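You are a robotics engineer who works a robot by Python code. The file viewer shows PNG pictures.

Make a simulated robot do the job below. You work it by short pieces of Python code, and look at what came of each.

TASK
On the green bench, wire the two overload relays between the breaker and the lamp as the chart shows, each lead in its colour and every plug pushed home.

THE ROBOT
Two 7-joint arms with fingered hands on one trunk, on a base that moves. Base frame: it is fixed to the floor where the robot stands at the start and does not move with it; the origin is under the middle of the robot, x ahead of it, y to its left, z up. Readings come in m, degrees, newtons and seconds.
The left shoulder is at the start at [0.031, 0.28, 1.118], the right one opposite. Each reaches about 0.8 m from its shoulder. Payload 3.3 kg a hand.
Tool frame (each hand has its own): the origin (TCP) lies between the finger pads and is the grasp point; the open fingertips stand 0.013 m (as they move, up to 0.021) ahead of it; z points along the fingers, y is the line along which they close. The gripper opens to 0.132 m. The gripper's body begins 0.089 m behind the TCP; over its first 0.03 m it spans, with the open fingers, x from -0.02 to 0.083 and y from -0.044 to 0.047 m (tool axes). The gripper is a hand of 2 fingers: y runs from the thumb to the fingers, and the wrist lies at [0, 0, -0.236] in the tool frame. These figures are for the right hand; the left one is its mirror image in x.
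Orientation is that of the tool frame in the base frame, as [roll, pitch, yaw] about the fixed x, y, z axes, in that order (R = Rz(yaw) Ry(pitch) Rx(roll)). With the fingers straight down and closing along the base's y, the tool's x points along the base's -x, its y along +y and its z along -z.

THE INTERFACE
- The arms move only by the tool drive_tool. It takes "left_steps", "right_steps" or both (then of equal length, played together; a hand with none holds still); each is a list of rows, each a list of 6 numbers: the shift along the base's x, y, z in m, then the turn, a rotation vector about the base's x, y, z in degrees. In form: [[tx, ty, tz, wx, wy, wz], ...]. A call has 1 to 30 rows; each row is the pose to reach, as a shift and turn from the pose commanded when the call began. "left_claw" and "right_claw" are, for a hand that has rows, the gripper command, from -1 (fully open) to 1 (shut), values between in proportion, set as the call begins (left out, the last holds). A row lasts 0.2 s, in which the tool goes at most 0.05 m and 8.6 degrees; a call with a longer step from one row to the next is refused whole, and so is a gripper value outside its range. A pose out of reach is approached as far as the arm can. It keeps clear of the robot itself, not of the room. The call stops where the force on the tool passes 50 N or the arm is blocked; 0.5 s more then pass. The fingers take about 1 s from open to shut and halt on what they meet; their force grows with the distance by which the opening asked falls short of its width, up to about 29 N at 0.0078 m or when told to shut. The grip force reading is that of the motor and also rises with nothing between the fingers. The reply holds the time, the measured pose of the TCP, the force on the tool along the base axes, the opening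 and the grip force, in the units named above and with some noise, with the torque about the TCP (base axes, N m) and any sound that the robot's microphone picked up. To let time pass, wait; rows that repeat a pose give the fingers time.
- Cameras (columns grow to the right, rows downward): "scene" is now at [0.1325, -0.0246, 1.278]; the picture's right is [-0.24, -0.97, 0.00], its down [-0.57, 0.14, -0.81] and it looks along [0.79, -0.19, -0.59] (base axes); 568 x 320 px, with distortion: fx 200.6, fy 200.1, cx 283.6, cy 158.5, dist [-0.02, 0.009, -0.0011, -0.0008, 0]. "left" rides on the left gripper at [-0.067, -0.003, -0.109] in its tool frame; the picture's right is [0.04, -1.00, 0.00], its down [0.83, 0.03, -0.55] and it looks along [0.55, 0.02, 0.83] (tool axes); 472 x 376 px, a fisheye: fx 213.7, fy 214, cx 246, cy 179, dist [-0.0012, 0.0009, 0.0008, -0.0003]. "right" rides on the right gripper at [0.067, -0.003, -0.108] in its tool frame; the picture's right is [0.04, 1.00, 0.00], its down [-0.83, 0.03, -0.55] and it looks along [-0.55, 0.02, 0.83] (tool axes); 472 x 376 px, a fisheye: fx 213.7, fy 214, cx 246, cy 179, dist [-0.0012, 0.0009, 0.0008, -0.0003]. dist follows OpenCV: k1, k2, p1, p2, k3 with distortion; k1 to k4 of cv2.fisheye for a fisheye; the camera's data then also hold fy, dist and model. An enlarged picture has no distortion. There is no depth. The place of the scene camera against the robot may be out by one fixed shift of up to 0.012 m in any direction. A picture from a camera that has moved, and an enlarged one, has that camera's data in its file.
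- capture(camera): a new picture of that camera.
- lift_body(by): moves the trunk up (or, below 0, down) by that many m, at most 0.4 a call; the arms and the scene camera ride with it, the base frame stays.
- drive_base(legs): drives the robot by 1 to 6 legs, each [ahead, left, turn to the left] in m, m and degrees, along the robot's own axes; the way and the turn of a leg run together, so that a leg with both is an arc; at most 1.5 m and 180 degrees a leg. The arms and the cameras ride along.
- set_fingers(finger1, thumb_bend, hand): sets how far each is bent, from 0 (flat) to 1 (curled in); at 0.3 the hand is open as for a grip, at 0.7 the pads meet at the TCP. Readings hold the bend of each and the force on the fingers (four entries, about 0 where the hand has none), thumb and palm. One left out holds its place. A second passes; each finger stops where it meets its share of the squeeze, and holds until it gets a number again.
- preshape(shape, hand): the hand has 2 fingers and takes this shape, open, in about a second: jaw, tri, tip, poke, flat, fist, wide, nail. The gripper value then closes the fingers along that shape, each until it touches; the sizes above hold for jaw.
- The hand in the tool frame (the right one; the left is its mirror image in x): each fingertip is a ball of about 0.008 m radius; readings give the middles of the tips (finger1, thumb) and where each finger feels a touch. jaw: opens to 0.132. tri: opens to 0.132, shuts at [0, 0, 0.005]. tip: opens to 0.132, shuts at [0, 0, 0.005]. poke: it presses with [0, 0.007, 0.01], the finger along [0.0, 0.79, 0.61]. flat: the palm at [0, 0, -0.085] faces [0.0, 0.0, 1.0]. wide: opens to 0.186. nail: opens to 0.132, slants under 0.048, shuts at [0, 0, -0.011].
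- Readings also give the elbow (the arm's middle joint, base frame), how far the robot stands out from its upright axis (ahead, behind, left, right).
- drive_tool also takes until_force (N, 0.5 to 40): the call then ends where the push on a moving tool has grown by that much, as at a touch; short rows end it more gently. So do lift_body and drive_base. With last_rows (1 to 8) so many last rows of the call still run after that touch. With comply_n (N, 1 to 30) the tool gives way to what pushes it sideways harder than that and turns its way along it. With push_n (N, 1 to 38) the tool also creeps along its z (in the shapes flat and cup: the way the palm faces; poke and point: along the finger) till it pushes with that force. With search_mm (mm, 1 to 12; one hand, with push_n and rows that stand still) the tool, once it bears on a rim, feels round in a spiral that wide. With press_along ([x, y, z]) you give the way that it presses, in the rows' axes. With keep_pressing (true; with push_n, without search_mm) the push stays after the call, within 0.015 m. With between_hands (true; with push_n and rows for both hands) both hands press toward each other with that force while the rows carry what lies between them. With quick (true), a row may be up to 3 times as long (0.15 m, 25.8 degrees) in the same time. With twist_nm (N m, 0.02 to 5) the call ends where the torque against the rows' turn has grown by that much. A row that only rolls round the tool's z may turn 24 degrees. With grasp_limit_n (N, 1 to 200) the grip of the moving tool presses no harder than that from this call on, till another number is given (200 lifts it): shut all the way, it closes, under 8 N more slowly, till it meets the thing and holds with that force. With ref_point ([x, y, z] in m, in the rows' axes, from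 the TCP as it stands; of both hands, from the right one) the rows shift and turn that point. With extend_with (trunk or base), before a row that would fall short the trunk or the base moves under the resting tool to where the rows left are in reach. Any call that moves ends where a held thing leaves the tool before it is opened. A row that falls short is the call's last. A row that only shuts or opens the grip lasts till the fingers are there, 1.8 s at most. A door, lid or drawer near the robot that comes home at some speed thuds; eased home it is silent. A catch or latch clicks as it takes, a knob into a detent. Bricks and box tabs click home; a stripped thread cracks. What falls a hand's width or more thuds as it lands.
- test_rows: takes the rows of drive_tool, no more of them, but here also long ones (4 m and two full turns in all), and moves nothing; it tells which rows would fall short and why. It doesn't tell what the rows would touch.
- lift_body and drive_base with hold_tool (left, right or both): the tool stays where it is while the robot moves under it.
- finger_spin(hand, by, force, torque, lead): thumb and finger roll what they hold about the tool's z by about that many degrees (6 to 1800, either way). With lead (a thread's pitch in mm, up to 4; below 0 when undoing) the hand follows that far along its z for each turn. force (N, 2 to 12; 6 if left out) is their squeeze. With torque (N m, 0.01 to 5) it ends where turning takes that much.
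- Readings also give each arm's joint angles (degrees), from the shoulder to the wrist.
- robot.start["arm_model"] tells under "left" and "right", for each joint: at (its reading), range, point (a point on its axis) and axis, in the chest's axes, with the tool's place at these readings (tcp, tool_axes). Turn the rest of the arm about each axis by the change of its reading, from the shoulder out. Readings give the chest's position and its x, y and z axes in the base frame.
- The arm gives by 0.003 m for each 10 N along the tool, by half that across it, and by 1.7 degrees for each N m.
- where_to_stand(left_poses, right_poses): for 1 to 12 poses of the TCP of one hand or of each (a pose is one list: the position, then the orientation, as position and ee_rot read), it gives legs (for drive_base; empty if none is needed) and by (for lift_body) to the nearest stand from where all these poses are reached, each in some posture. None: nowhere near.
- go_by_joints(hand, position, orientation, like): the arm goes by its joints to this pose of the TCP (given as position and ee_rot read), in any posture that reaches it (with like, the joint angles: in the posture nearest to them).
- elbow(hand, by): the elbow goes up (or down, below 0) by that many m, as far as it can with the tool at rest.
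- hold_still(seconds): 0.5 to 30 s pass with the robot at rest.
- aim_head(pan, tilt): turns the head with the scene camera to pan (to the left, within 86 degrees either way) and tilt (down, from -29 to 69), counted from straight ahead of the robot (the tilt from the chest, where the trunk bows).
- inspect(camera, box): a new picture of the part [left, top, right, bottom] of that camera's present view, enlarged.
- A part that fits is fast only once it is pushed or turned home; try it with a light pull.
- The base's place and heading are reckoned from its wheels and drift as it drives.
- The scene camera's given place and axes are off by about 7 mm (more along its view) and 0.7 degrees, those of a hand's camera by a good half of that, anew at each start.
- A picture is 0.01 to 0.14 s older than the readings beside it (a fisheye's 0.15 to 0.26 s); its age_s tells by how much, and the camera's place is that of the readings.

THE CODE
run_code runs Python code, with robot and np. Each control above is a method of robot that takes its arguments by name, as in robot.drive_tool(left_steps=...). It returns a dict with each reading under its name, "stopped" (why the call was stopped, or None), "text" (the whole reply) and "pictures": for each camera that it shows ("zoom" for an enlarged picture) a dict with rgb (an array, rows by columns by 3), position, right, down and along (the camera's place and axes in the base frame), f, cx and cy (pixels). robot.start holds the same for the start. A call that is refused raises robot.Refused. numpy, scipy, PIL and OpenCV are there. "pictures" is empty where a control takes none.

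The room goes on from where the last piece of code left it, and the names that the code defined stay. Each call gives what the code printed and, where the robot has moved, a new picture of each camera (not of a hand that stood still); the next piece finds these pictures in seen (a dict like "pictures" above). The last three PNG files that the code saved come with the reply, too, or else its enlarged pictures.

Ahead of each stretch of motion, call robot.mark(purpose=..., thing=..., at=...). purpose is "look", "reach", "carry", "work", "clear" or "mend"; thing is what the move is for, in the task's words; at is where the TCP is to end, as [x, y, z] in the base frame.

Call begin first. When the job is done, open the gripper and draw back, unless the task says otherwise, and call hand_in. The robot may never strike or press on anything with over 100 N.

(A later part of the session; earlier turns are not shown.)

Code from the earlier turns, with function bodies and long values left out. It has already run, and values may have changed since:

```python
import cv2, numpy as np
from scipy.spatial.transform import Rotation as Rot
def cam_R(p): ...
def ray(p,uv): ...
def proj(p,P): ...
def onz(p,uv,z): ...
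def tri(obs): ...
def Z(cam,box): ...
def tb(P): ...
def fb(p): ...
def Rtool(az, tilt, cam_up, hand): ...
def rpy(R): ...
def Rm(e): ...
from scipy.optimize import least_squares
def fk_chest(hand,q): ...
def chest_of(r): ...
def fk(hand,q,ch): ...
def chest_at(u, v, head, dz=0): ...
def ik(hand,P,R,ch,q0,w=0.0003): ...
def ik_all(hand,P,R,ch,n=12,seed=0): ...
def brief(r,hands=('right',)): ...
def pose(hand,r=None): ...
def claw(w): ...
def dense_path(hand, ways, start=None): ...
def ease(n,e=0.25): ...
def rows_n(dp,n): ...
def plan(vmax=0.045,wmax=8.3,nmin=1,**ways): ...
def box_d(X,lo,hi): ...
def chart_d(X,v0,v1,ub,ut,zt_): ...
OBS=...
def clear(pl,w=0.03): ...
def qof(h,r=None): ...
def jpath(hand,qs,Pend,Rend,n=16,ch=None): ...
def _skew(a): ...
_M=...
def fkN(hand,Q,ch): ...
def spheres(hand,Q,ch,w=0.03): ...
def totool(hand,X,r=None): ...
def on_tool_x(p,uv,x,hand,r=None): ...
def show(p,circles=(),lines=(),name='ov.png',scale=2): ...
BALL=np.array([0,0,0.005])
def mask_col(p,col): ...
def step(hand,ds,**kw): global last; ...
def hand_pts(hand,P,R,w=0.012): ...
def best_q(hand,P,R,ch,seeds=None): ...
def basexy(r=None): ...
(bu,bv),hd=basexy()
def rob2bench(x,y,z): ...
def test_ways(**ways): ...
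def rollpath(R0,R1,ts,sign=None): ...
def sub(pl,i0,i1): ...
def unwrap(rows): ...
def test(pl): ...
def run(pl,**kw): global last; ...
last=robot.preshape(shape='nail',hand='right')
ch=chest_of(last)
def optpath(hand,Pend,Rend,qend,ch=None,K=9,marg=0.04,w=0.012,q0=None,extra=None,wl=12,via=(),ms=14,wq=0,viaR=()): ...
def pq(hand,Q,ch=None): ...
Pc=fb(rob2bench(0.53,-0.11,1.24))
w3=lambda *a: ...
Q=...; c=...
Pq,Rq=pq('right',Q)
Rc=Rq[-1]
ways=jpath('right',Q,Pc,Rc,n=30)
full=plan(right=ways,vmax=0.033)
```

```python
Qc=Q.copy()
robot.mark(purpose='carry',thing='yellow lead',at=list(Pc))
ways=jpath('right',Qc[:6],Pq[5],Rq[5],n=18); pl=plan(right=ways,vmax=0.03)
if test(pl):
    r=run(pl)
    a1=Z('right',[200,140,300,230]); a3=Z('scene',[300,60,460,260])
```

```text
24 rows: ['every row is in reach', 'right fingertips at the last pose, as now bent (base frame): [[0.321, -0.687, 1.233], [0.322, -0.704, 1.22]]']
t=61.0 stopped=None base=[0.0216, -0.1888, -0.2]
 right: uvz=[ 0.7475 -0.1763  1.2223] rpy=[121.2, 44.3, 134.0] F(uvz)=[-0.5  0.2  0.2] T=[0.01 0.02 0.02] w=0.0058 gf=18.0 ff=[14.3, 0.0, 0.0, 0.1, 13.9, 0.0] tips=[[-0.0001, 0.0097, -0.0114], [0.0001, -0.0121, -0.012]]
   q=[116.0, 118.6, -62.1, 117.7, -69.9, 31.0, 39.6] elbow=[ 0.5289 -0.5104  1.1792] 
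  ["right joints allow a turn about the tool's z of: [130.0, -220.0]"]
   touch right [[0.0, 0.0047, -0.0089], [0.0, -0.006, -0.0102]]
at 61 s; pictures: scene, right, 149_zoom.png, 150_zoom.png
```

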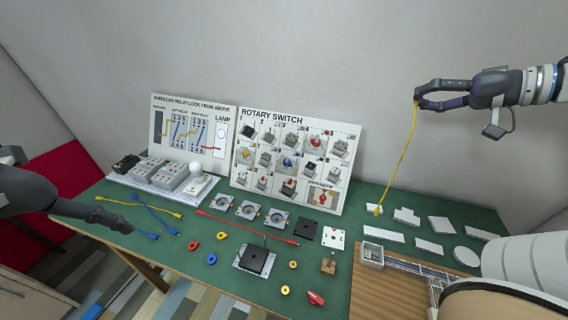

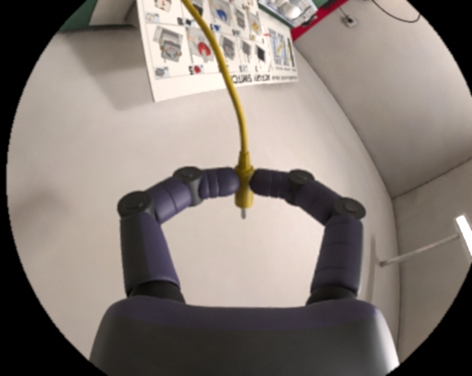

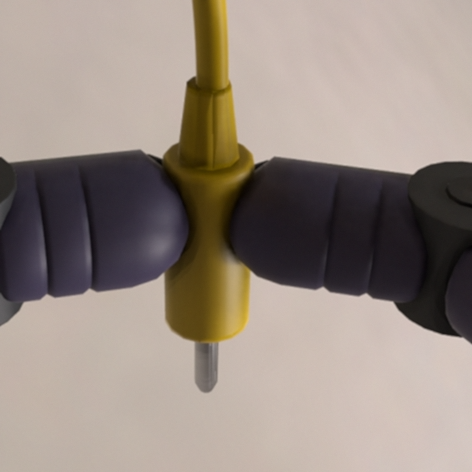

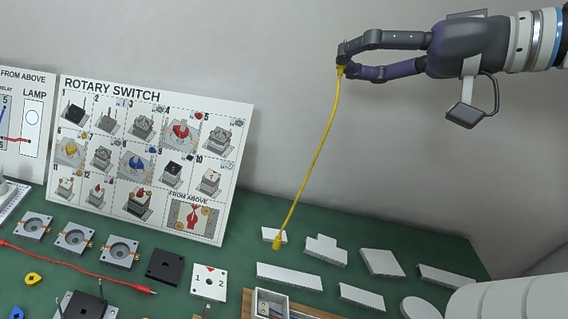

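```python
a2=Z('right',[225,160,265,200])
last=robot.hold_still(seconds=0.5); brief(last); print(last.get('right_touch'))
a1=Z('right',[200,140,300,230]); a3=Z('scene',[402,85,442,125])
```

```text
t=64.8 stopped=None base=[0.0216, -0.1888, -0.2]
 right: uvz=[ 0.7477 -0.1762  1.2223] rpy=[121.2, 44.4, 134.1] F(uvz)=[-0.4 -0.2 -0.6] T=[ 0.01  0.   -0.01] w=0.0058 gf=17.8 ff=[14.4, 0.0, 0.0, 0.1, 13.9, 0.0] tips=[[-0.0001, 0.0097, -0.0114], [0.0001, -0.0121, -0.012]]
   q=[116.0, 118.6, -62.1, 117.6, -69.8, 31.1, 39.5] elbow=[ 0.5289 -0.5104  1.1792] 
  []
[[0.0007, 0.0047, -0.0091], [-0.0009, -0.0064, -0.0093]]
at 65 s; pictures: scene, 152_zoom.png, 154_zoom.png, 155_zoom.png
```

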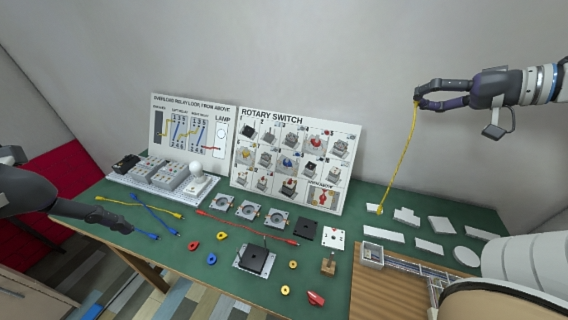

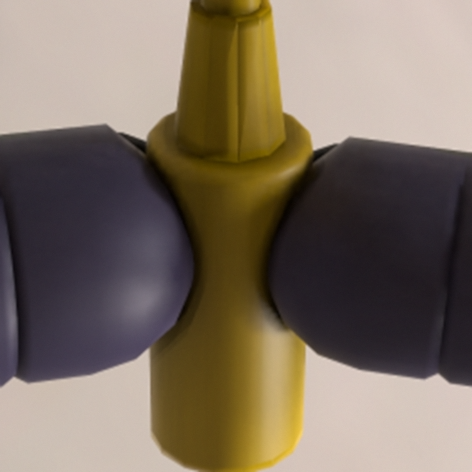

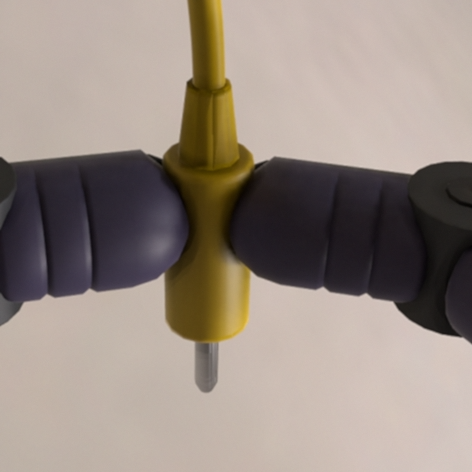

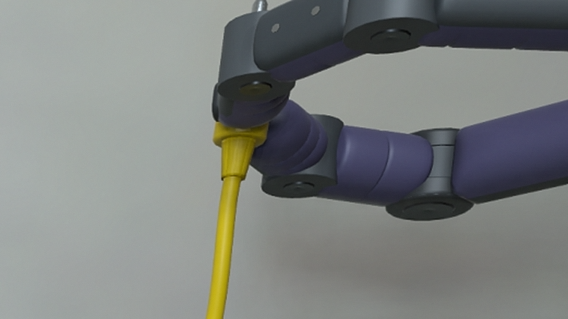

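```python
Pc=fb(rob2bench(0.47,-0.10,1.25))
Q,c=optpath('right',Pc,None,w3(98,42,-66,118,-48,-18,90),K=8,marg=0.02,wq=0.03,ms=16,via=[(1,fb([0.70,-0.15,1.245]),w3(40,40,80)),(3,fb([0.69,-0.15,1.25]),w3(0,0,80)),(5,fb([0.69,-0.15,1.25]),w3(0,0,80))])
Pq,Rq=pq('right',Q); Rc=Rq[-1]
ways=jpath('right',Q,Pc,Rc,n=16); pl=plan(right=ways,vmax=0.03)
if test(pl):
    robot.mark(purpose='carry',thing='yellow lead',at=list(Pc))
    r=run(pl)
    a1=Z('right',[200,140,300,230])
```

```text
[116. 115. -59. 123. -68.  35.  45.] [ 0.705 -0.145  1.244] z [ 0.18  0.92 -0.36] cam [-0.69 -0.15 -0.71] elb [ 0.55 -0.51  1.19]
[115. 108. -58. 126. -66.  34.  51.] [ 0.676 -0.101  1.25 ] z [ 0.08  0.92 -0.4 ] cam [-0.67 -0.25 -0.7 ] elb [ 0.57 -0.49  1.2 ]
[113.  99. -58. 128. -64.  31.  57.] [ 0.652 -0.052  1.25 ] z [-0.01  0.9  -0.43] cam [-0.65 -0.33 -0.68] elb [ 0.6  -0.46  1.22]
[111.  89. -59. 128. -61.  26.  63.] [ 0.629 -0.001  1.25 ] z [-0.07  0.89 -0.44] cam [-0.65 -0.38 -0.66] elb [ 0.63 -0.42  1.24]
[108.  80. -60. 128. -59.  18.  69.] [0.606 0.05  1.25 ] z [-0.11  0.89 -0.44] cam [-0.66 -0.39 -0.64] elb [ 0.66 -0.38  1.25]
[106.  70. -61. 127. -56.   9.  75.] [0.583 0.101 1.25 ] z [-0.14  0.9  -0.41] cam [-0.7  -0.38 -0.6 ] elb [ 0.67 -0.34  1.26]
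[103.  61. -63. 125. -54.  -0.  81.] [0.559 0.151 1.25 ] z [-0.15  0.92 -0.37] cam [-0.76 -0.34 -0.56] elb [ 0.68 -0.29  1.26]
[100.  51. -64. 123. -51. -11.  87.] [0.535 0.2   1.25 ] z [-0.14  0.94 -0.31] cam [-0.83 -0.29 -0.48] elb [ 0.68 -0.24  1.26]
18 rows: ['every row is in reach', 'right fingertips at the last pose, as now bent (base frame): [[0.481, -0.291, 1.262], [0.485, -0.303, 1.244]]']
t=72.0 stopped=None base=[0.0216, -0.1888, -0.2]
 right: uvz=[0.5334 0.2019 1.253 ] rpy=[111.0, 28.8, 148.3] F(uvz)=[ 0.  -0.8 -0.9] T=[ 0.01 -0.02  0.01] w=0.0055 gf=17.9 ff=[15.0, 0.1, 0.0, 0.0, 14.5, 0.0] tips=[[-0.0001, 0.0097, -0.0114], [-0.0004, -0.0109, -0.0122]]
   q=[103.8, 51.3, -66.6, 122.9, -50.1, -9.9, 89.1] elbow=[ 0.6809 -0.2365  1.2694] 
  ["right joints allow a turn about the tool's z of: [80.0, -260.0]"]
   touch right [[0.0, 0.0047, -0.0089], [-0.0004, -0.0059, -0.0107]]
at 72 s; pictures: scene, right, 159_zoom.png
```

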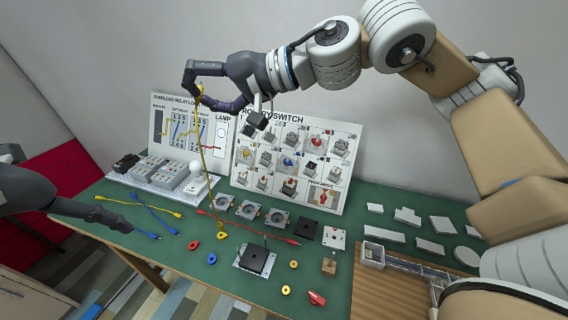

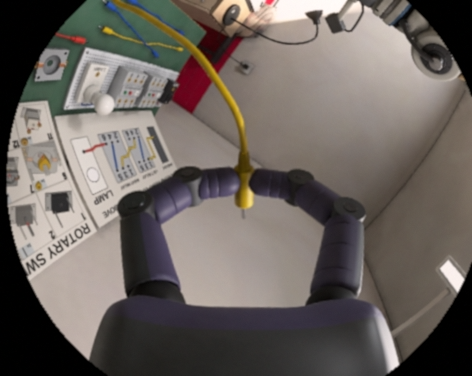

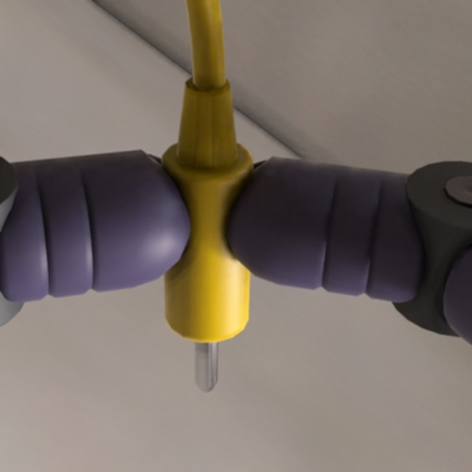

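```python
(bu,bv),hd=basexy(); a=np.radians(hd); d=np.array([0.125-bu,0.62-bv])
dr=np.array([np.cos(a)*d[0]+np.sin(a)*d[1],-np.sin(a)*d[0]+np.cos(a)*d[1]]); t=-a
Vm=np.array([[np.sin(t)/t,-(1-np.cos(t))/t],[(1-np.cos(t))/t,np.sin(t)/t]]); tw=np.linalg.solve(Vm,dr); print(dr,tw,hd)
robot.mark(purpose='carry',thing='yellow lead',at=list(fb([0.595,0.52,1.25])))
last=robot.drive_base(legs=[[float(tw[0]),float(tw[1]),-float(hd)]]); brief(last,('right','left')); print(basexy())
last=robot.aim_head(pan=0,tilt=50)
```

```text
[0.5377 0.4827] [0.2875 0.6894] 50.9
t=76.5 stopped=None base=[0.5607, 0.3176, -49.1]
 right: uvz=[0.5786 0.5449 1.2531] rpy=[110.9, 28.9, 98.9] F(uvz)=[ 0.8 -0.5 -0.9] T=[0.01 0.02 0.04] w=0.0055 gf=17.6 ff=[14.9, 0.1, 0.0, 0.0, 14.6, 0.0] tips=[[-0.0001, 0.0097, -0.0114], [-0.0004, -0.0109, -0.0122]]
   q=[103.8, 51.5, -66.6, 123.2, -50.0, -10.0, 89.0] elbow=[0.3409 0.1486 1.2715]
 left: uvz=[0.4858 0.7836 1.1072] rpy=[-180.0, -0.1, 130.8] F(uvz)=[ 0.8 -0.6  0.3] T=[ 0.03  0.   -0.03] w=0.1317 gf=0.1 ff=[0.1, 0.1, 0.0, 0.0, 0.0, 0.1] tips=[[0.0006, 0.0738, 0.0054], [0.0011, -0.0744, 0.005]]
   q=[131.4, 10.3, -105.9, 88.3, -84.0, 39.5, -105.5] elbow=[0.3471 0.9512 1.3961] 
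  ['cut short: leg 1']
(array([0.1049, 0.6358]), 2.0)
at 78 s; pictures: scene, right, left
```

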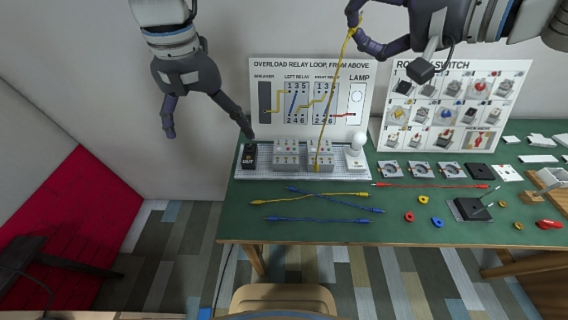

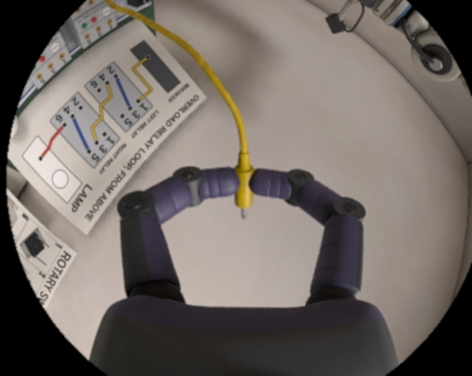

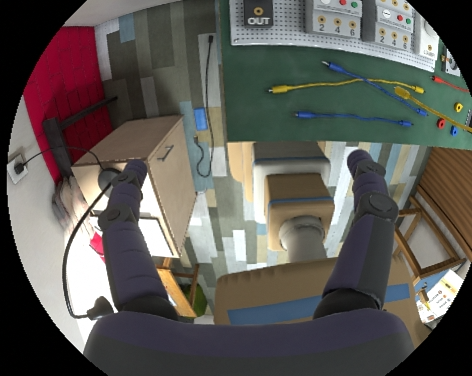

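```python
print(last['text'].split('\n')[-8:])
e0=dict(seen)
e1=Z('scene',[232,132,312,182]); e2=Z('scene',[296,128,376,182]); e3=Z('left',[235,0,435,90])
```

```text
['right_joint angles: [103.8, 51.5, -66.6, 123.1, -50.0, -9.9, 89.0]', 'right_elbow: [0.3297, -0.172, 1.2715]', 'trunk travel left (down, up): [-0.496, 0.265]', 'robot x, y, heading: [0.5604, 0.3175, -49.1]', 'stands out: [0.482, 0.289, 0.367, 0.562]', 'chest position: [0.5638, 0.3086, 1.2141]', 'chest axes: [[0.6534, -0.7566, -0.0244], [0.7569, 0.6536, 0.001], [0.0152, -0.0191, 0.9997]]', 'head pan, tilt: [-0.1, 50.0]']
at 78 s; pictures: 164_zoom.png, 165_zoom.png, 166_zoom.png
```

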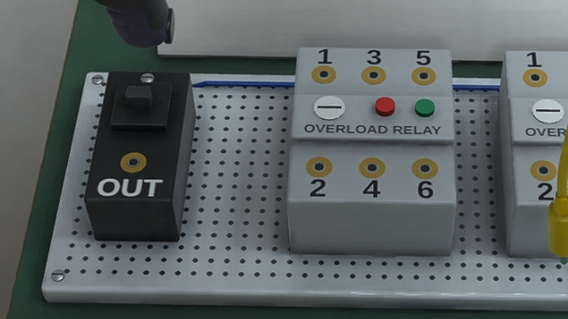

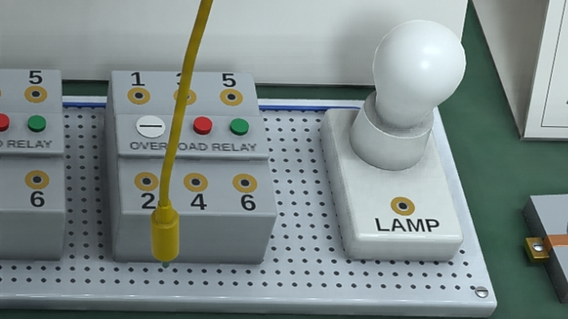

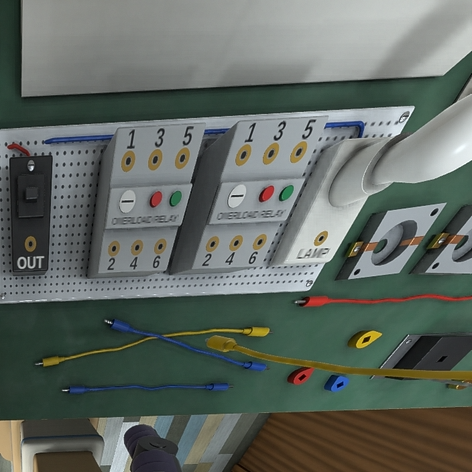

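```python
from scipy import ndimage as ndi
def rings(p,amin=40):
    rgb=np.array(p['rgb']).astype(np.uint8); hsv=cv2.cvtColor(cv2.GaussianBlur(rgb,(0,0),0.8),cv2.COLOR_RGB2HSV).astype(int)
    m=(hsv[...,0]>=8)&(hsv[...,0]<=28)&(hsv[...,1]>75)&(hsv[...,2]>50)
    f=ndi.binary_fill_holes(m); lab,n=ndi.label(f); out=[]
    for i in range(1,n+1):
        mm=lab==i; A=mm.sum()
        if A<amin: continue
        hole=mm&~m
        ys,xs=np.where(mm); cov=np.cov(xs,ys); ea=4*np.pi*np.sqrt(max(np.linalg.det(cov),0))
        if 0.93<A/max(ea,1)<1.05 and np.sqrt(np.linalg.eigvalsh(cov)[0]/np.linalg.eigvalsh(cov)[1])>0.25:
            out.append((xs.mean(),ys.mean(),4*np.sqrt(np.linalg.eigvalsh(cov)[1]),hole.sum()))
    return out
e4=Z('left',[240,0,330,60]); e5=Z('left',[345,0,440,70]); e6=Z('right',[15,0,125,85])
names=['OUT','L1','L3','L5','L2','L4','L6','R1','R3','R5','R2','R4','R6','LAMP']
g={'OUT':(133,162),'L1':(323,74),'L3':(373,75),'L5':(423,76),'L2':(319,167),'L4':(371,168),'L6':(425,169),'R1':(535,77),'R2':(543,170)}
gl={'OUT':(30,244),'L1':(128,161),'L3':(155,159),'L5':(183,157),'L2':(113,249),'L4':(136,248),'L6':(160,247),'R1':(244,155),'R3':(271,153),'R5':(298,152),'R2':(212,244),'R4':(236,243),'R6':(260,242),'LAMP':(320,238)}
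g2={'R3':(185,97),'R5':(231,98),'R4':(196,182),'R6':(245,183),'LAMP':(402,206)}
SK={}
for n in names:
    X,res=tri([(e1,g[n]) if n in g else (e2,g2[n]),(e3,gl[n])]); SK[n]=X; print(n,tb(X),res)
for nm,p in dict(e1=e1,e2=e2,e4=e4,e5=e5,e6=e6).items(): print(nm,np.round(rings(p),1).tolist())
```

```text
OUT [0.6252 0.763  0.8601] [0.001 0.001]
L1 [0.6819 0.6685 0.8692] [0.0008 0.0008]
L3 [0.6828 0.6421 0.8689] [0.0012 0.0012]
L5 [0.6831 0.6155 0.8694] [0.0019 0.0019]
L2 [0.6176 0.6675 0.8698] [0.0005 0.0005]
L4 [0.6179 0.6416 0.8703] [0.001 0.001]
L6 [0.6181 0.6147 0.871 ] [0.0016 0.0016]
R1 [0.6829 0.5571 0.8714] [0.0022 0.0022]
R3 [0.6842 0.5305 0.8698] [0.0026 0.0026]
R5 [0.6845 0.5045 0.8698] [0.0027 0.0027]
R2 [0.6196 0.5567 0.8714] [0.0022 0.0022]
R4 [0.62   0.5301 0.8717] [0.0026 0.0026]
R6 [0.6202 0.5041 0.8722] [0.003 0.003]
LAMP [0.6279 0.4131 0.8472] [0.0034 0.0034]
e1 [[323.5, 74.1, 24.2, 83.0], [373.3, 74.9, 24.1, 83.0], [423.2, 75.6, 24.0, 83.0], [534.7, 77.4, 24.1, 82.0], [132.9, 162.1, 27.5, 82.0], [318.6, 166.6, 25.6, 101.0], [371.5, 167.5, 25.7, 102.0], [424.6, 168.4, 25.6, 103.0]]
e2 [[35.3, 93.7, 22.0, 70.0], [138.3, 95.4, 22.2, 71.0], [230.9, 96.8, 22.5, 68.0], [36.5, 179.4, 23.6, 86.0], [195.2, 181.9, 24.0, 85.0], [244.4, 182.7, 24.5, 89.0], [402.3, 205.8, 23.7, 89.0]]
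e4 [[87.7, 164.6, 59.1, 411.0], [394.6, 181.8, 59.0, 476.0]]
e5 [[230.4, 211.2, 34.2, 101.0], [191.9, 213.2, 33.5, 100.0], [153.6, 215.2, 32.4, 102.0], [68.6, 219.8, 30.9, 101.0], [30.9, 221.8, 30.2, 98.0], [261.4, 331.4, 24.8, 53.0], [176.4, 336.3, 25.2, 62.0], [143.5, 337.8, 24.5, 61.0], [110.8, 339.0, 23.7, 62.0], [388.5, 335.4, 33.3, 0.0], [38.1, 342.4, 22.0, 68.0], [6.1, 343.7, 21.8, 68.0], [327.3, 466.1, 37.5, 0.0]]
e6 [[392.5, 170.3, 30.2, 27.0], [246.1, 192.5, 38.2, 109.0], [204.3, 201.8, 41.8, 129.0], [94.5, 226.3, 51.9, 196.0], [35.7, 239.3, 58.4, 239.0], [344.4, 301.0, 21.5, 29.0], [317.2, 311.9, 22.3, 38.0], [288.3, 323.6, 23.9, 47.0], [214.6, 352.9, 28.6, 69.0], [177.0, 367.9, 31.1, 83.0], [136.0, 384.1, 34.5, 94.0], [389.2, 468.2, 9.3, 0.0]]
at 78 s; pictures: 167_zoom.png, 168_zoom.png, 169_zoom.png
```

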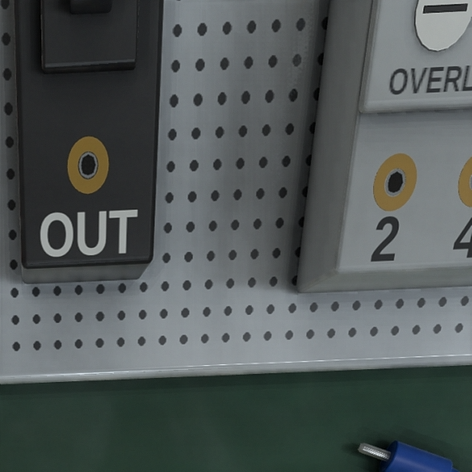

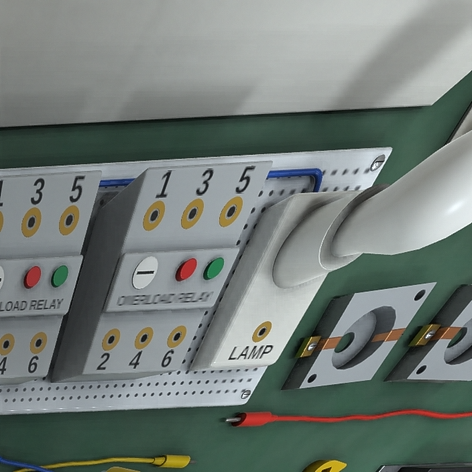

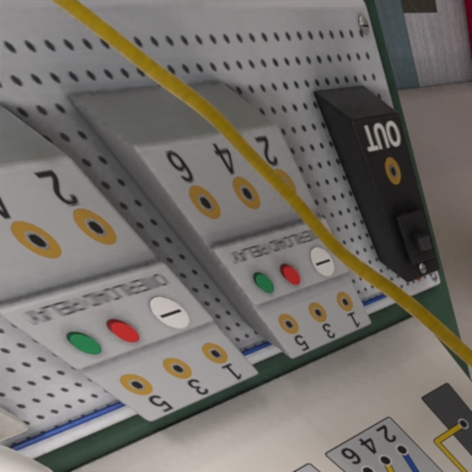

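```python
import time
for i in range(8):
    r_=robot.inspect(camera='scene',box=[303,150,331,180]); p=r_['pictures']['zoom']; m=mask_col(p,'yellow')
    w=m.sum(1); rows_=np.where(w>0.8*w.max())[0]; ys,xs=np.where(m[rows_]); 
    print(r_.get('time'),r_['text'][:40],round(xs.mean(),1),round(rows_.mean(),1),w.max(),p['f']); time.sleep(0.15)
f1=p
f2=Z('left',[380,70,440,120]); f3=Z('scene',[240,175,400,235])
```

```text
None 10.57 times; it has an f, cx and cy of i 265.9 93.0 116 2121.1
None 10.57 times; it has an f, cx and cy of i 265.8 93.4 117 2121.1
None 10.57 times; it has an f, cx and cy of i 265.9 93.0 116 2121.1
None 10.57 times; it has an f, cx and cy of i 266.2 93.0 117 2121.1
None 10.57 times; it has an f, cx and cy of i 266.1 93.0 117 2121.1
None 10.57 times; it has an f, cx and cy of i 265.8 93.4 117 2121.1
None 10.57 times; it has an f, cx and cy of i 265.7 93.0 117 2121.1
None 10.57 times; it has an f, cx and cy of i 265.7 93.4 117 2121.1
at 78 s; pictures: 177_zoom.png, 178_zoom.png, 179_zoom.png
```

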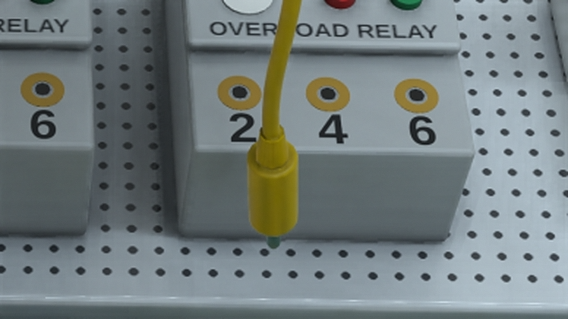

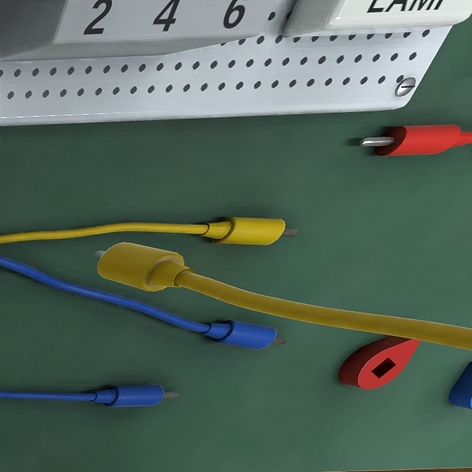

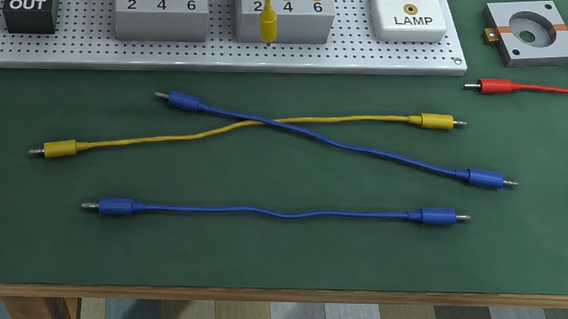

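```python
for n,a,b in [('tip',(274,244),(98,253)),('rear',(273,161),(164,272)),('relief',(272,133),(183,277))]:
    X,res=tri([(f1,a),(f2,b)]); print(n,tb(X),res)
tr=Z('right',[195,135,305,225]); tl=Z('left',[100,135,160,195]); tl2=Z('left',[330,125,390,185]); ts=Z('scene',[150,110,270,160])
P,R=pose('left'); tipsL=P+np.array(last['left_fingertips'])@R.T
show(ts,[(t,0.008) for t in tipsL],name='o1.png'); show(tl,[(t,0.008) for t in tipsL],name='o2.png',scale=1); show(tl2,[(t,0.008) for t in tipsL],name='o3.png',scale=1)
```

```text
tip [0.5276 0.5586 0.9244] [0.0034 0.0034]
rear [0.5246 0.5634 0.9622] [0.004 0.004]
relief [0.5244 0.5651 0.9726] [0.0037 0.0037]
at 78 s; pictures: o1.png, o2.png, o3.png
```

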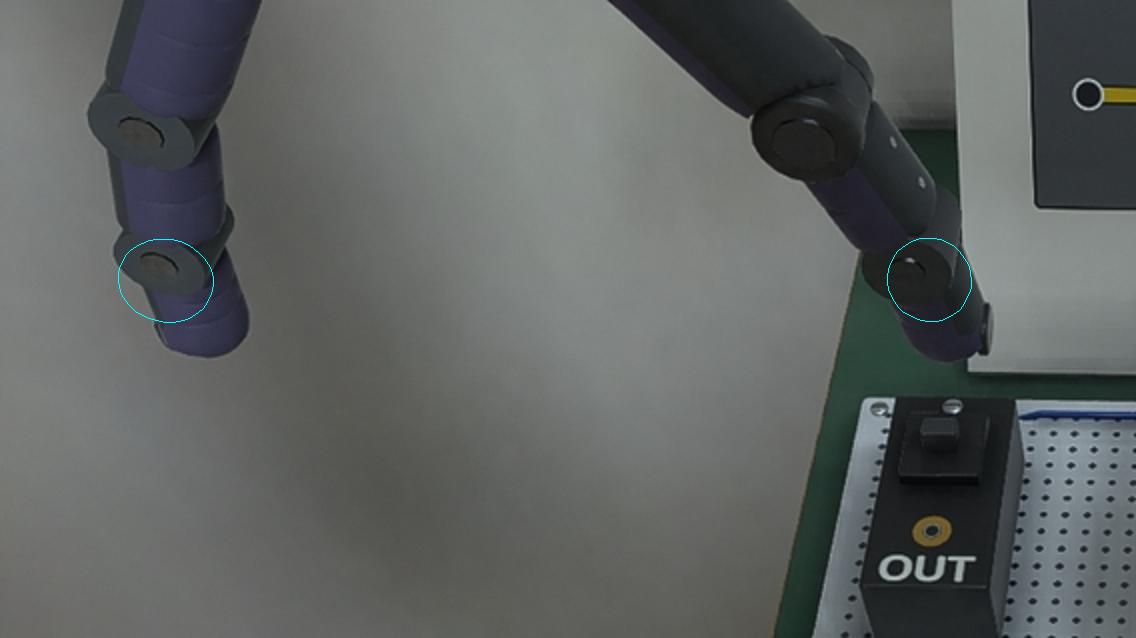

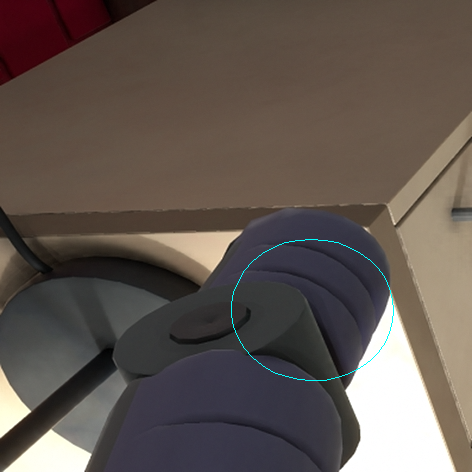

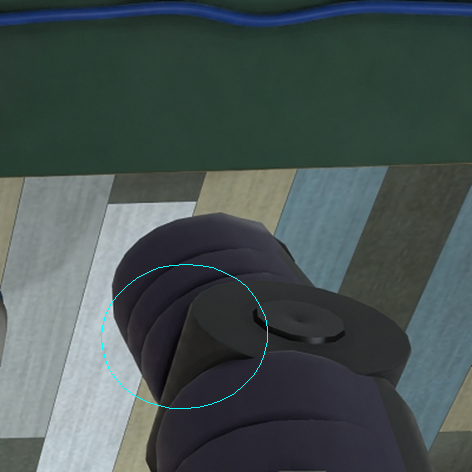

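```python
CAL={c:np.zeros(6) for c in ('scene','left','right')}
def fix(p,cam,x=None):
    x=CAL[cam] if x is None else x; Rc_=cam_R(p); R2=Rc_@Rot.from_rotvec(x[3:]).as_matrix()
    q=dict(p); q['position']=np.array(p['position'])+Rc_@x[:3]; q['right'],q['down'],q['along']=R2.T; q['cam']=cam; return q
OB=[]  # (cam, pic, uv, key, sigma_px)
def add(cam,p,d,s=0.5):
    for k,uv in d.items(): OB.append((cam,{a:b for a,b in p.items() if a!='rgb'},np.array(uv,float),k,s))
add('scene',e1,{'L1':(323.5,74.1),'L3':(373.3,74.9),'L5':(423.2,75.6),'R1':(534.7,77.4),'OUT':(132.9,162.1),'L2':(318.6,166.6),'L4':(371.5,167.5),'L6':(424.6,168.4)})
add('scene',e2,{'L5':(35.3,93.7),'R1':(138.3,95.4),'R5':(230.9,96.8),'L6':(36.5,179.4),'R4':(195.2,181.9),'R6':(244.4,182.7),'LAMP':(402.3,205.8)})
add('left',e4,{'OUT':(87.7,164.6),'L2':(394.6,181.8)},0.8)
add('left',e5,{'R5':(230.4,211.2),'R3':(191.9,213.2),'R1':(153.6,215.2),'L5':(68.6,219.8),'L3':(30.9,221.8),'LAMP':(261.4,331.4),'R6':(176.4,336.3),'R4':(143.5,337.8),'R2':(110.8,339.0),'L6':(38.1,342.4)},0.6)
add('right',e6,{'OUT':(392.5,170.3),'L4':(246.1,192.5),'L6':(204.3,201.8),'R2':(94.5,226.3),'R4':(35.7,239.3),'L1':(344.4,301.0),'L3':(317.2,311.9),'L5':(288.3,323.6),'R1':(214.6,352.9),'R3':(177.0,367.9),'R5':(136.0,384.1)},0.6)
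add('scene',f1,{'hb_tip':(274,244),'hb_rel':(272,133)},3); add('left',f2,{'hb_tip':(98,253),'hb_rel':(183,277)},2)
add('scene',f3,{'t_y':(466,124),'t_b2':(517,184),'t_b1':(470,218),'t_r':(464,86)},1); add('left',f2,{'t_y':(298,231),'t_b2':(285,341),'t_b1':(178,394),'t_r':(362,142)},1.5)
add('scene',ts,{'fl':(100.3,157.3),'ft':(472.3,159.3)},1.5); add('left',tl,{'fl':(310,280)},4); add('left',tl2,{'ft':(196,285)},4)
add('right',tr,{},1)
KNOWN={'fl':(tipsL[0],0.001),'ft':(tipsL[1],0.001)}
def sock_model(s):
    u0,v0,yaw,z,pit,row,sp=s[:7]; c,sn=np.cos(yaw),np.sin(yaw); out={}
    for rel,o in (('L',0),('R',-sp)):
        for i,n in enumerate((2,4,6)): 
            for dn,du in ((0,0),(-1,row)):
                a,b=du,o-i*pit; out[rel+str(n+dn)]=fb([u0+c*a-sn*b,v0+sn*a+c*b,z])
    out['OUT']=fb(s[7:10]); out['LAMP']=fb(s[10:13]); return out
S0=np.array([0.618,0.6675,0,0.872,0.0265,0.065,0.111,0.625,0.763,0.862,0.628,0.413,0.85])
RIGHT_PRIOR=np.zeros(6)
def ba(verbose=True):
    global SK,S0,FREE
    keys=sorted({o[3] for o in OB}-set(names))
    X0=[]
    for k in keys:
        ob=[(fix(o[1],o[0]),o[2]) for o in OB if o[3]==k]
        X0.append(KNOWN[k][0] if k in KNOWN else tri(ob)[0])
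    pics=[]; pid=[]
    for o in OB:
        key=(o[0],)+tuple(np.round(o[1]['position'],3))
        if key not in pics: pics.append(key)
        pid.append(pics.index(key))
    cams=['scene','left','right']
    x0=np.r_[np.concatenate([CAL[c] for c in cams]),S0,np.ravel(X0),np.zeros(6*len(pics))]
    sg={'scene':np.r_[[.007,.007,.009],[np.radians(.5)]*3],'left':np.r_[[.0025]*3,[np.radians(.3)]*3],'right':np.r_[[.0025]*3,[np.radians(.3)]*3]}
    sp_=np.r_[[.0005]*3,[np.radians(.08)]*3]
    vs=[(ray(o[1],o[2])@cam_R(o[1]),cam_R(o[1]),np.array(o[1]['position'])) for o in OB]
    def f(x):
        pts=sock_model(x[18:31]); Xf=x[31:31+3*len(keys)].reshape(-1,3); pts.update(dict(zip(keys,Xf))); dp=x[31+3*len(keys):].reshape(-1,6); res=[]
        cs=[x[6*cams.index(k[0]):][:6]+d for k,d in zip(pics,dp)]; Rs=Rot.from_rotvec(np.array(cs)[:,3:]).as_matrix()
        for o,(vc,Rc_,pos),j in zip(OB,vs,pid):
            c=((pts[o[3]]-pos)@Rc_-cs[j][:3])@Rs[j]; res.append((c[:2]/c[2]-vc[:2]/vc[2])*o[1]['f']/o[4])
        for i,c in enumerate(cams): res.append(x[6*i:6*i+6]/sg[c])
        res.append((dp/sp_).ravel())
        for k in keys:
            if k in KNOWN: res.append((pts[k]-KNOWN[k][0])/KNOWN[k][1])
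            if k.startswith('t_'): res.append([(pts[k][2]-0.8255)/0.001])
        return np.concatenate(res)
    s=least_squares(f,x0,x_scale=0.001,loss='soft_l1',f_scale=2.0,max_nfev=30)
    for i,c in enumerate(cams): CAL[c]=s.x[6*i:6*i+6]
    S0=s.x[18:31]; SK=sock_model(S0); FREE=dict(zip(keys,s.x[31:31+3*len(keys)].reshape(-1,3)))
    if verbose:
        print('cost',s.cost,'n',len(OB),'max res',np.abs(s.fun[:2*len(OB)]).max())
        for c in cams: print(c,(CAL[c][:3]*1000).round(1),np.degrees(CAL[c][3:]).round(2))
        print(S0)
    return s
s=ba(); print({k:tb(v) for k,v in FREE.items()}); print(s.fun[:2*len(OB)].round(1))
```

```text
cost 12.687613810117316 n 54 max res 0.6811438643137186
scene [  2.5 -12.9 -10.4] [-0.82 -0.43 -0.53]
left [0.2 4.  1.4] [ 0.24 -0.24  0.06]
right [ 1.4 -1.  -5.8] [ 0.14 -0.07  0.16]
[0.6136 0.6702 0.0228 0.8801 0.026  0.0622 0.1101 0.6205 0.7646 0.87   0.6243 0.4173 0.856 ]
{'fl': array([0.4829, 0.8579, 1.1015]), 'ft': array([0.4888, 0.7093, 1.101 ]), 'hb_rel': array([0.523 , 0.5682, 0.98  ]), 'hb_tip': array([0.526 , 0.5614, 0.9317]), 't_b1': array([0.4426, 0.3953, 0.8255]), 't_b2': array([0.4721, 0.3511, 0.8257]), 't_r': array([0.5638, 0.3723, 0.8256]), 't_y': array([0.5261, 0.379 , 0.8255])}
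[-0.1  0.  -0.  -0.  -0.1  0.1 -0.  -0.1 -0.2  0.1 -0.  -0.2  0.  -0.3 -0.1 -0.3  0.1  0.3  0.1  0.1 -0.   0.1  0.2 -0.   0.   0.1  0.   0.1 -0.3
  0.4  0.2 -0.1  0.1 -0.4  0.1 -0.2 -0.1 -0.  -0.2  0.1 -0.1  0.2 -0.2  0.3  0.5 -0.1  0.2 -0.2  0.1 -0.2 -0.1  0.3 -0.1  0.3  0.1  0.  -0.1 -0.1
 -0.1 -0.1 -0.3 -0.2 -0.  -0.1  0.   0.4  0.3  0.2 -0.1  0.   0.1  0.   0.1 -0.1  0.2  0.1  0.2 -0.2  0.  -0.  -0.2  0.1 -0.   0.   0.5 -0.7  0.1
  0.1  0.4 -0.5  0.2 -0.2 -0.5  0.1 -0.1 -0.2 -0.5  0.1 -0.2 -0.   0.1 -0.  -0.1 -0.1  0.  -0.  -0.   0.7]
at 78 s; pictures: none, as the robot has not moved
```

```python
for k in ('spindle','trunking'): OBS.pop(k,None)
OBS['relays']=lambda X:box_d(X,[0.595,0.495,0.82],[0.70,0.79,0.89])
OBS['bulb']=lambda X:np.linalg.norm(tb(X)-np.array([0.69,0.425,0.925]),axis=1)-0.028
def Zc(cam,box): return fix(Z(cam,box),cam)
def Rplug(hand,a,az,gam):
    # tool pose for a plug with pin direction a (base frame); fingers toward az; camera on the pin's side; gam from the tool's z
    R0=Rtool(az,gam,False,hand); ax=np.cross([0,0,-1.],a); ang=np.arccos(np.clip(-a[2],-1,1))
    return (Rot.from_rotvec(ax/max(np.linalg.norm(ax),1e-9)*ang).as_matrix())@R0
tipB,relB=FREE['hb_tip'],FREE['hb_rel']; aB=(tipB-relB)/np.linalg.norm(tipB-relB); print(tb(aB),np.linalg.norm(tipB-relB))
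GB=tipB-aB*0.0305; RB=Rplug('left',aB,-50,37); PB=GB-RB@BALL
hB=fb([np.cos(np.radians(-50)),np.sin(np.radians(-50)),0]); Ppre=PB-hB*0.035+[0,0,0.01]
ch=chest_of(last); qB,e,m=best_q('left',Ppre,RB,ch,seeds=[[100,15,-100,100,-55,-20,40]]); print(qB.round(0),e,m)
cable=lambda X:np.linalg.norm(tb(X)[:,:2]-np.array([0.53,0.565]),axis=1)
Q,c=optpath('left',Ppre,RB,qB,K=8,marg=0.03,w=0.08,extra={'cable':cable}); pq('left',Q)
ways=jpath('left',Q,Ppre,RB,n=16)+[(PB,RB)]; pl=plan(left=ways); clear(pl,0.04); test(pl)
P,R=pose('right'); print('right rear',tb(R[:,0]),'z',tb(R[:,2]))
```

```text
[ 0.0625 -0.1391 -0.9883] 0.048931423120407505
[ 90.  15. -93. 115. -51. -33.  38.] 6.454018893344443e-06 28.80163250188255
[ 130.   14. -106.   96.  -72.   34.  -87.] [0.49  0.754 1.088] z [ 0.06 -0.11 -0.99] cam [0.98 0.18 0.04] elb [0.35 0.96 1.39]
[ 127.   16. -106.  101.  -64.   27.  -69.] [0.494 0.729 1.069] z [ 0.11 -0.2  -0.97] cam [0.93 0.38 0.03] elb [0.36 0.97 1.38]
[ 123.   17. -105.  105.  -59.   19.  -51.] [0.496 0.705 1.052] z [ 0.16 -0.28 -0.95] cam [ 0.81  0.58 -0.04] elb [0.36 0.98 1.36]
[ 119.   17. -104.  109.  -55.   10.  -33.] [0.498 0.682 1.036] z [ 0.21 -0.35 -0.91] cam [ 0.63  0.76 -0.15] elb [0.37 0.98 1.34]
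[ 114.   17. -102.  112.  -53.    0.  -14.] [0.5   0.659 1.02 ] z [ 0.26 -0.42 -0.87] cam [ 0.39  0.87 -0.3 ] elb [0.38 0.98 1.32]
[ 108.   17. -101.  114.  -50.  -10.    4.] [0.5   0.637 1.004] z [ 0.32 -0.48 -0.82] cam [ 0.11  0.88 -0.47] elb [0.39 0.98 1.29]
[ 102.   16. -100.  115.  -48.  -20.   22.] [0.5   0.615 0.989] z [ 0.37 -0.53 -0.76] cam [-0.19  0.76 -0.62] elb [0.4  0.97 1.26]
[  95.   14. -100.  116.  -46.  -31.   40.] [0.499 0.595 0.975] z [ 0.43 -0.57 -0.7 ] cam [-0.47  0.52 -0.71] elb [0.41 0.97 1.23]
left clear {}
21 rows: ['every row is in reach', 'left fingertips at the last pose, as now bent (base frame): [[0.696, -0.038, 0.965], [0.842, -0.067, 0.958]]']
right rear [-0.7582  0.4377 -0.4833] z [ 0.6168  0.7219 -0.3137]
at 78 s; pictures: scene
```

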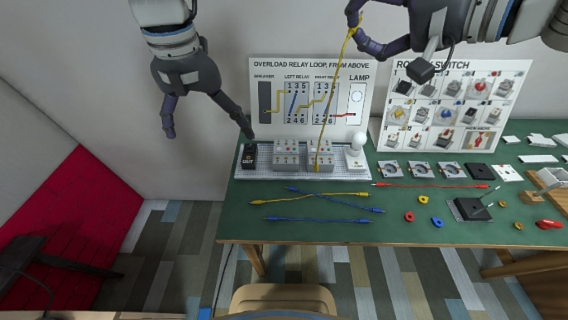

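```python
robot.mark(purpose='reach',thing='hanging plug of the yellow lead',at=list(PB))
r=run(pl,left_claw=claw(0.028))
def zoom_at(cam,X,size,pic=None):
    p=fix(pic or seen_now(cam),cam); uv=proj(p,X); D=np.linalg.norm(np.array(X)-p['position']); h=max(size/D*p['f']/2,10)
    H,W_=p['rgb'].shape[:2]; hx,hy=(h*W_/H,h) if cam=='scene' else (h,h)
    b=[max(0,uv[0]-hx),max(0,uv[1]-hy),min(W_,uv[0]+hx),min(H,uv[1]+hy)]
    return Zc(cam,[int(round(x)) for x in b])
def seen_now(cam): return robot.capture(camera=cam)['pictures'][cam]
g1=zoom_at('left',GB,0.07); g2=zoom_at('scene',GB,0.07)
```

```text
t=83.2 stopped=None base=[0.5604, 0.3175, -49.1]
 left: uvz=[0.5233 0.5682 0.9646] rpy=[176.6, -45.4, -98.9] F(uvz)=[ 1.4  0.  -0.6] T=[-0.01 -0.01 -0.05] w=0.0276 gf=0.2 ff=[0.0, 0.1, 0.0, 0.0, 0.1, 0.0] tips=[[0.0001, 0.0211, 0.0054], [0.0002, -0.0217, 0.0048]]
   q=[88.6, 10.0, -94.3, 106.1, -47.3, -31.3, 32.3] elbow=[0.4099 0.9469 1.2006] 
  ["left joints allow a turn about the tool's z of: [230.0, -160.0]"]
   touch left None
at 83 s; pictures: scene, left, 188_zoom.png, 190_zoom.png
```

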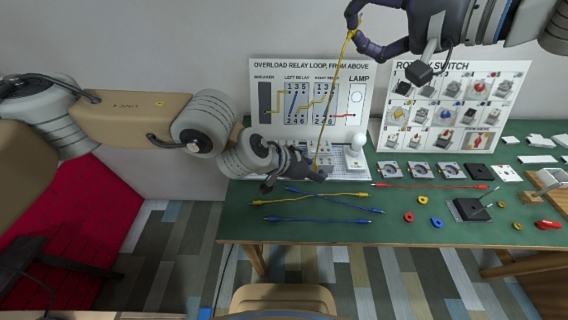

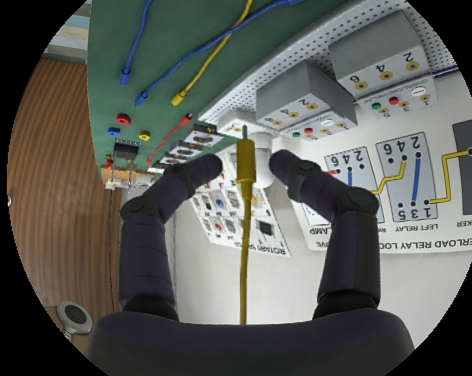

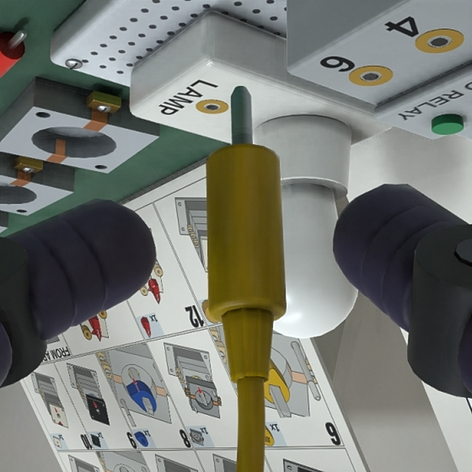

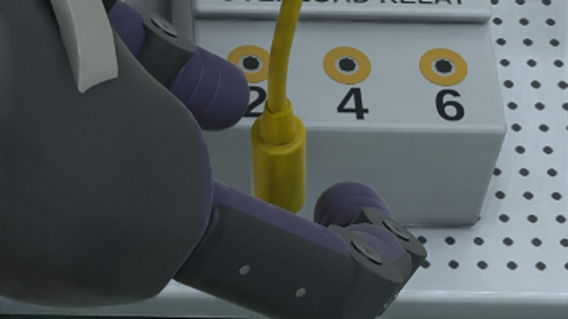

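```python
bf,r1=tri([(g1,(102,252)),(g2,(351,217))]); bt,r2=tri([(g1,(387,238)),(g2,(213,96))]); print(totool('left',bf),totool('left',bt),r1,r2)
def plane_n(p,a,b):
    n=np.cross(ray(p,a),ray(p,b)); return n/np.linalg.norm(n)
def line2(p1,l1,p2,l2,tip_uv):
    n1=plane_n(p1,*l1);n2=plane_n(p2,*l2);d=np.cross(n1,n2);d/=np.linalg.norm(d)
    v=ray(p1,tip_uv);t=n2@(p2['position']-p1['position'])/(n2@v);X=p1['position']+t*v
    if d@(ray(p1,l1[0])-ray(p1,l1[1]))<0:d=-d
    return X,d
T,a=line2(g1,[(241,87),(249,377)],g2,[(279.5,200),(279,104)],(241,87)); print('tip',totool('left',T),'dir',a@pose('left')[1],tb(a))
rel,rr=tri([(g1,(249,377)),(g2,(279,104))]); rear,rr2=tri([(g1,(247,307)),(g2,(279,133))]); print('relief',totool('left',rel),rr,'rear',totool('left',rear),rr2,(T-rel)@a,(T-rear)@a)
mid=(bf+bt)/2; s_=(T-mid)@a; off=mid-(T-s_*a); print('from tip',s_,'offset',off@pose('left')[1],tb(off))
```

```text
[-0.0003  0.022   0.0022] [-0.0007 -0.0221  0.003 ] [0.0001 0.0001] [0.0003 0.0003]
tip [-0.018  -0.0004  0.025 ] dir [-0.6171  0.001   0.7868] [ 0.0493 -0.1253 -0.9909]
relief [ 0.0119  0.     -0.0143] [0.0006 0.0006] rear [ 0.0052  0.0001 -0.0058] [0.0006 0.0006] 0.04942629399518005 0.03858708511540408
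from tip 0.02843852338464679 offset [-0.0001  0.0003 -0.    ] [-0.0003 -0.0001  0.    ]
at 83 s; pictures: none, as the robot has not moved
```

```python
d=tb(-a*0.003)
r=step('left',[d*0.7,d])
r=step('left',[[0,0,0]]*2,left_claw=1.0,grasp_limit_n=15)
g1=zoom_at('left',GB,0.07); g2=zoom_at('scene',GB,0.07)
```

```text
t=84.1 stopped=None base=[0.5604, 0.3175, -49.1]
 left: uvz=[0.5226 0.5688 0.9679] rpy=[176.6, -45.4, -98.9] F(uvz)=[-0.3 -0.7 -0.1] T=[0.03 0.   0.01] w=0.0276 gf=0.0 ff=[0.0, 0.1, 0.0, 0.0, 0.0, 0.0] tips=[[0.0001, 0.0211, 0.0054], [0.0002, -0.0217, 0.0048]]
   q=[89.0, 10.1, -93.9, 106.4, -47.9, -31.1, 32.8] elbow=[0.4117 0.9442 1.2033] 
  ["left joints allow a turn about the tool's z of: [230.0, -160.0]"]
   touch None
t=85.6 stopped=None base=[0.5604, 0.3175, -49.1]
 left: uvz=[0.5225 0.5687 0.9679] rpy=[176.6, -45.4, -99.0] F(uvz)=[-1.3 -0.3  0.6] T=[-0.01  0.01 -0.01] w=0.0099 gf=14.9 ff=[12.9, 0.1, 0.0, 0.1, 13.0, 0.0] tips=[[-0.0008, 0.0132, 0.0034], [0.0004, -0.0089, 0.0039]]
   q=[89.0, 10.1, -93.9, 106.4, -47.9, -31.1, 32.8] elbow=[0.4117 0.9442 1.2033] 
  ["left joints allow a turn about the tool's z of: [230.0, -160.0]"]
   touch [[-0.0002, 0.0087, 0.0035], [-0.0003, -0.0031, 0.0045]]
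at 86 s; pictures: scene, left, 195_zoom.png, 197_zoom.png
```

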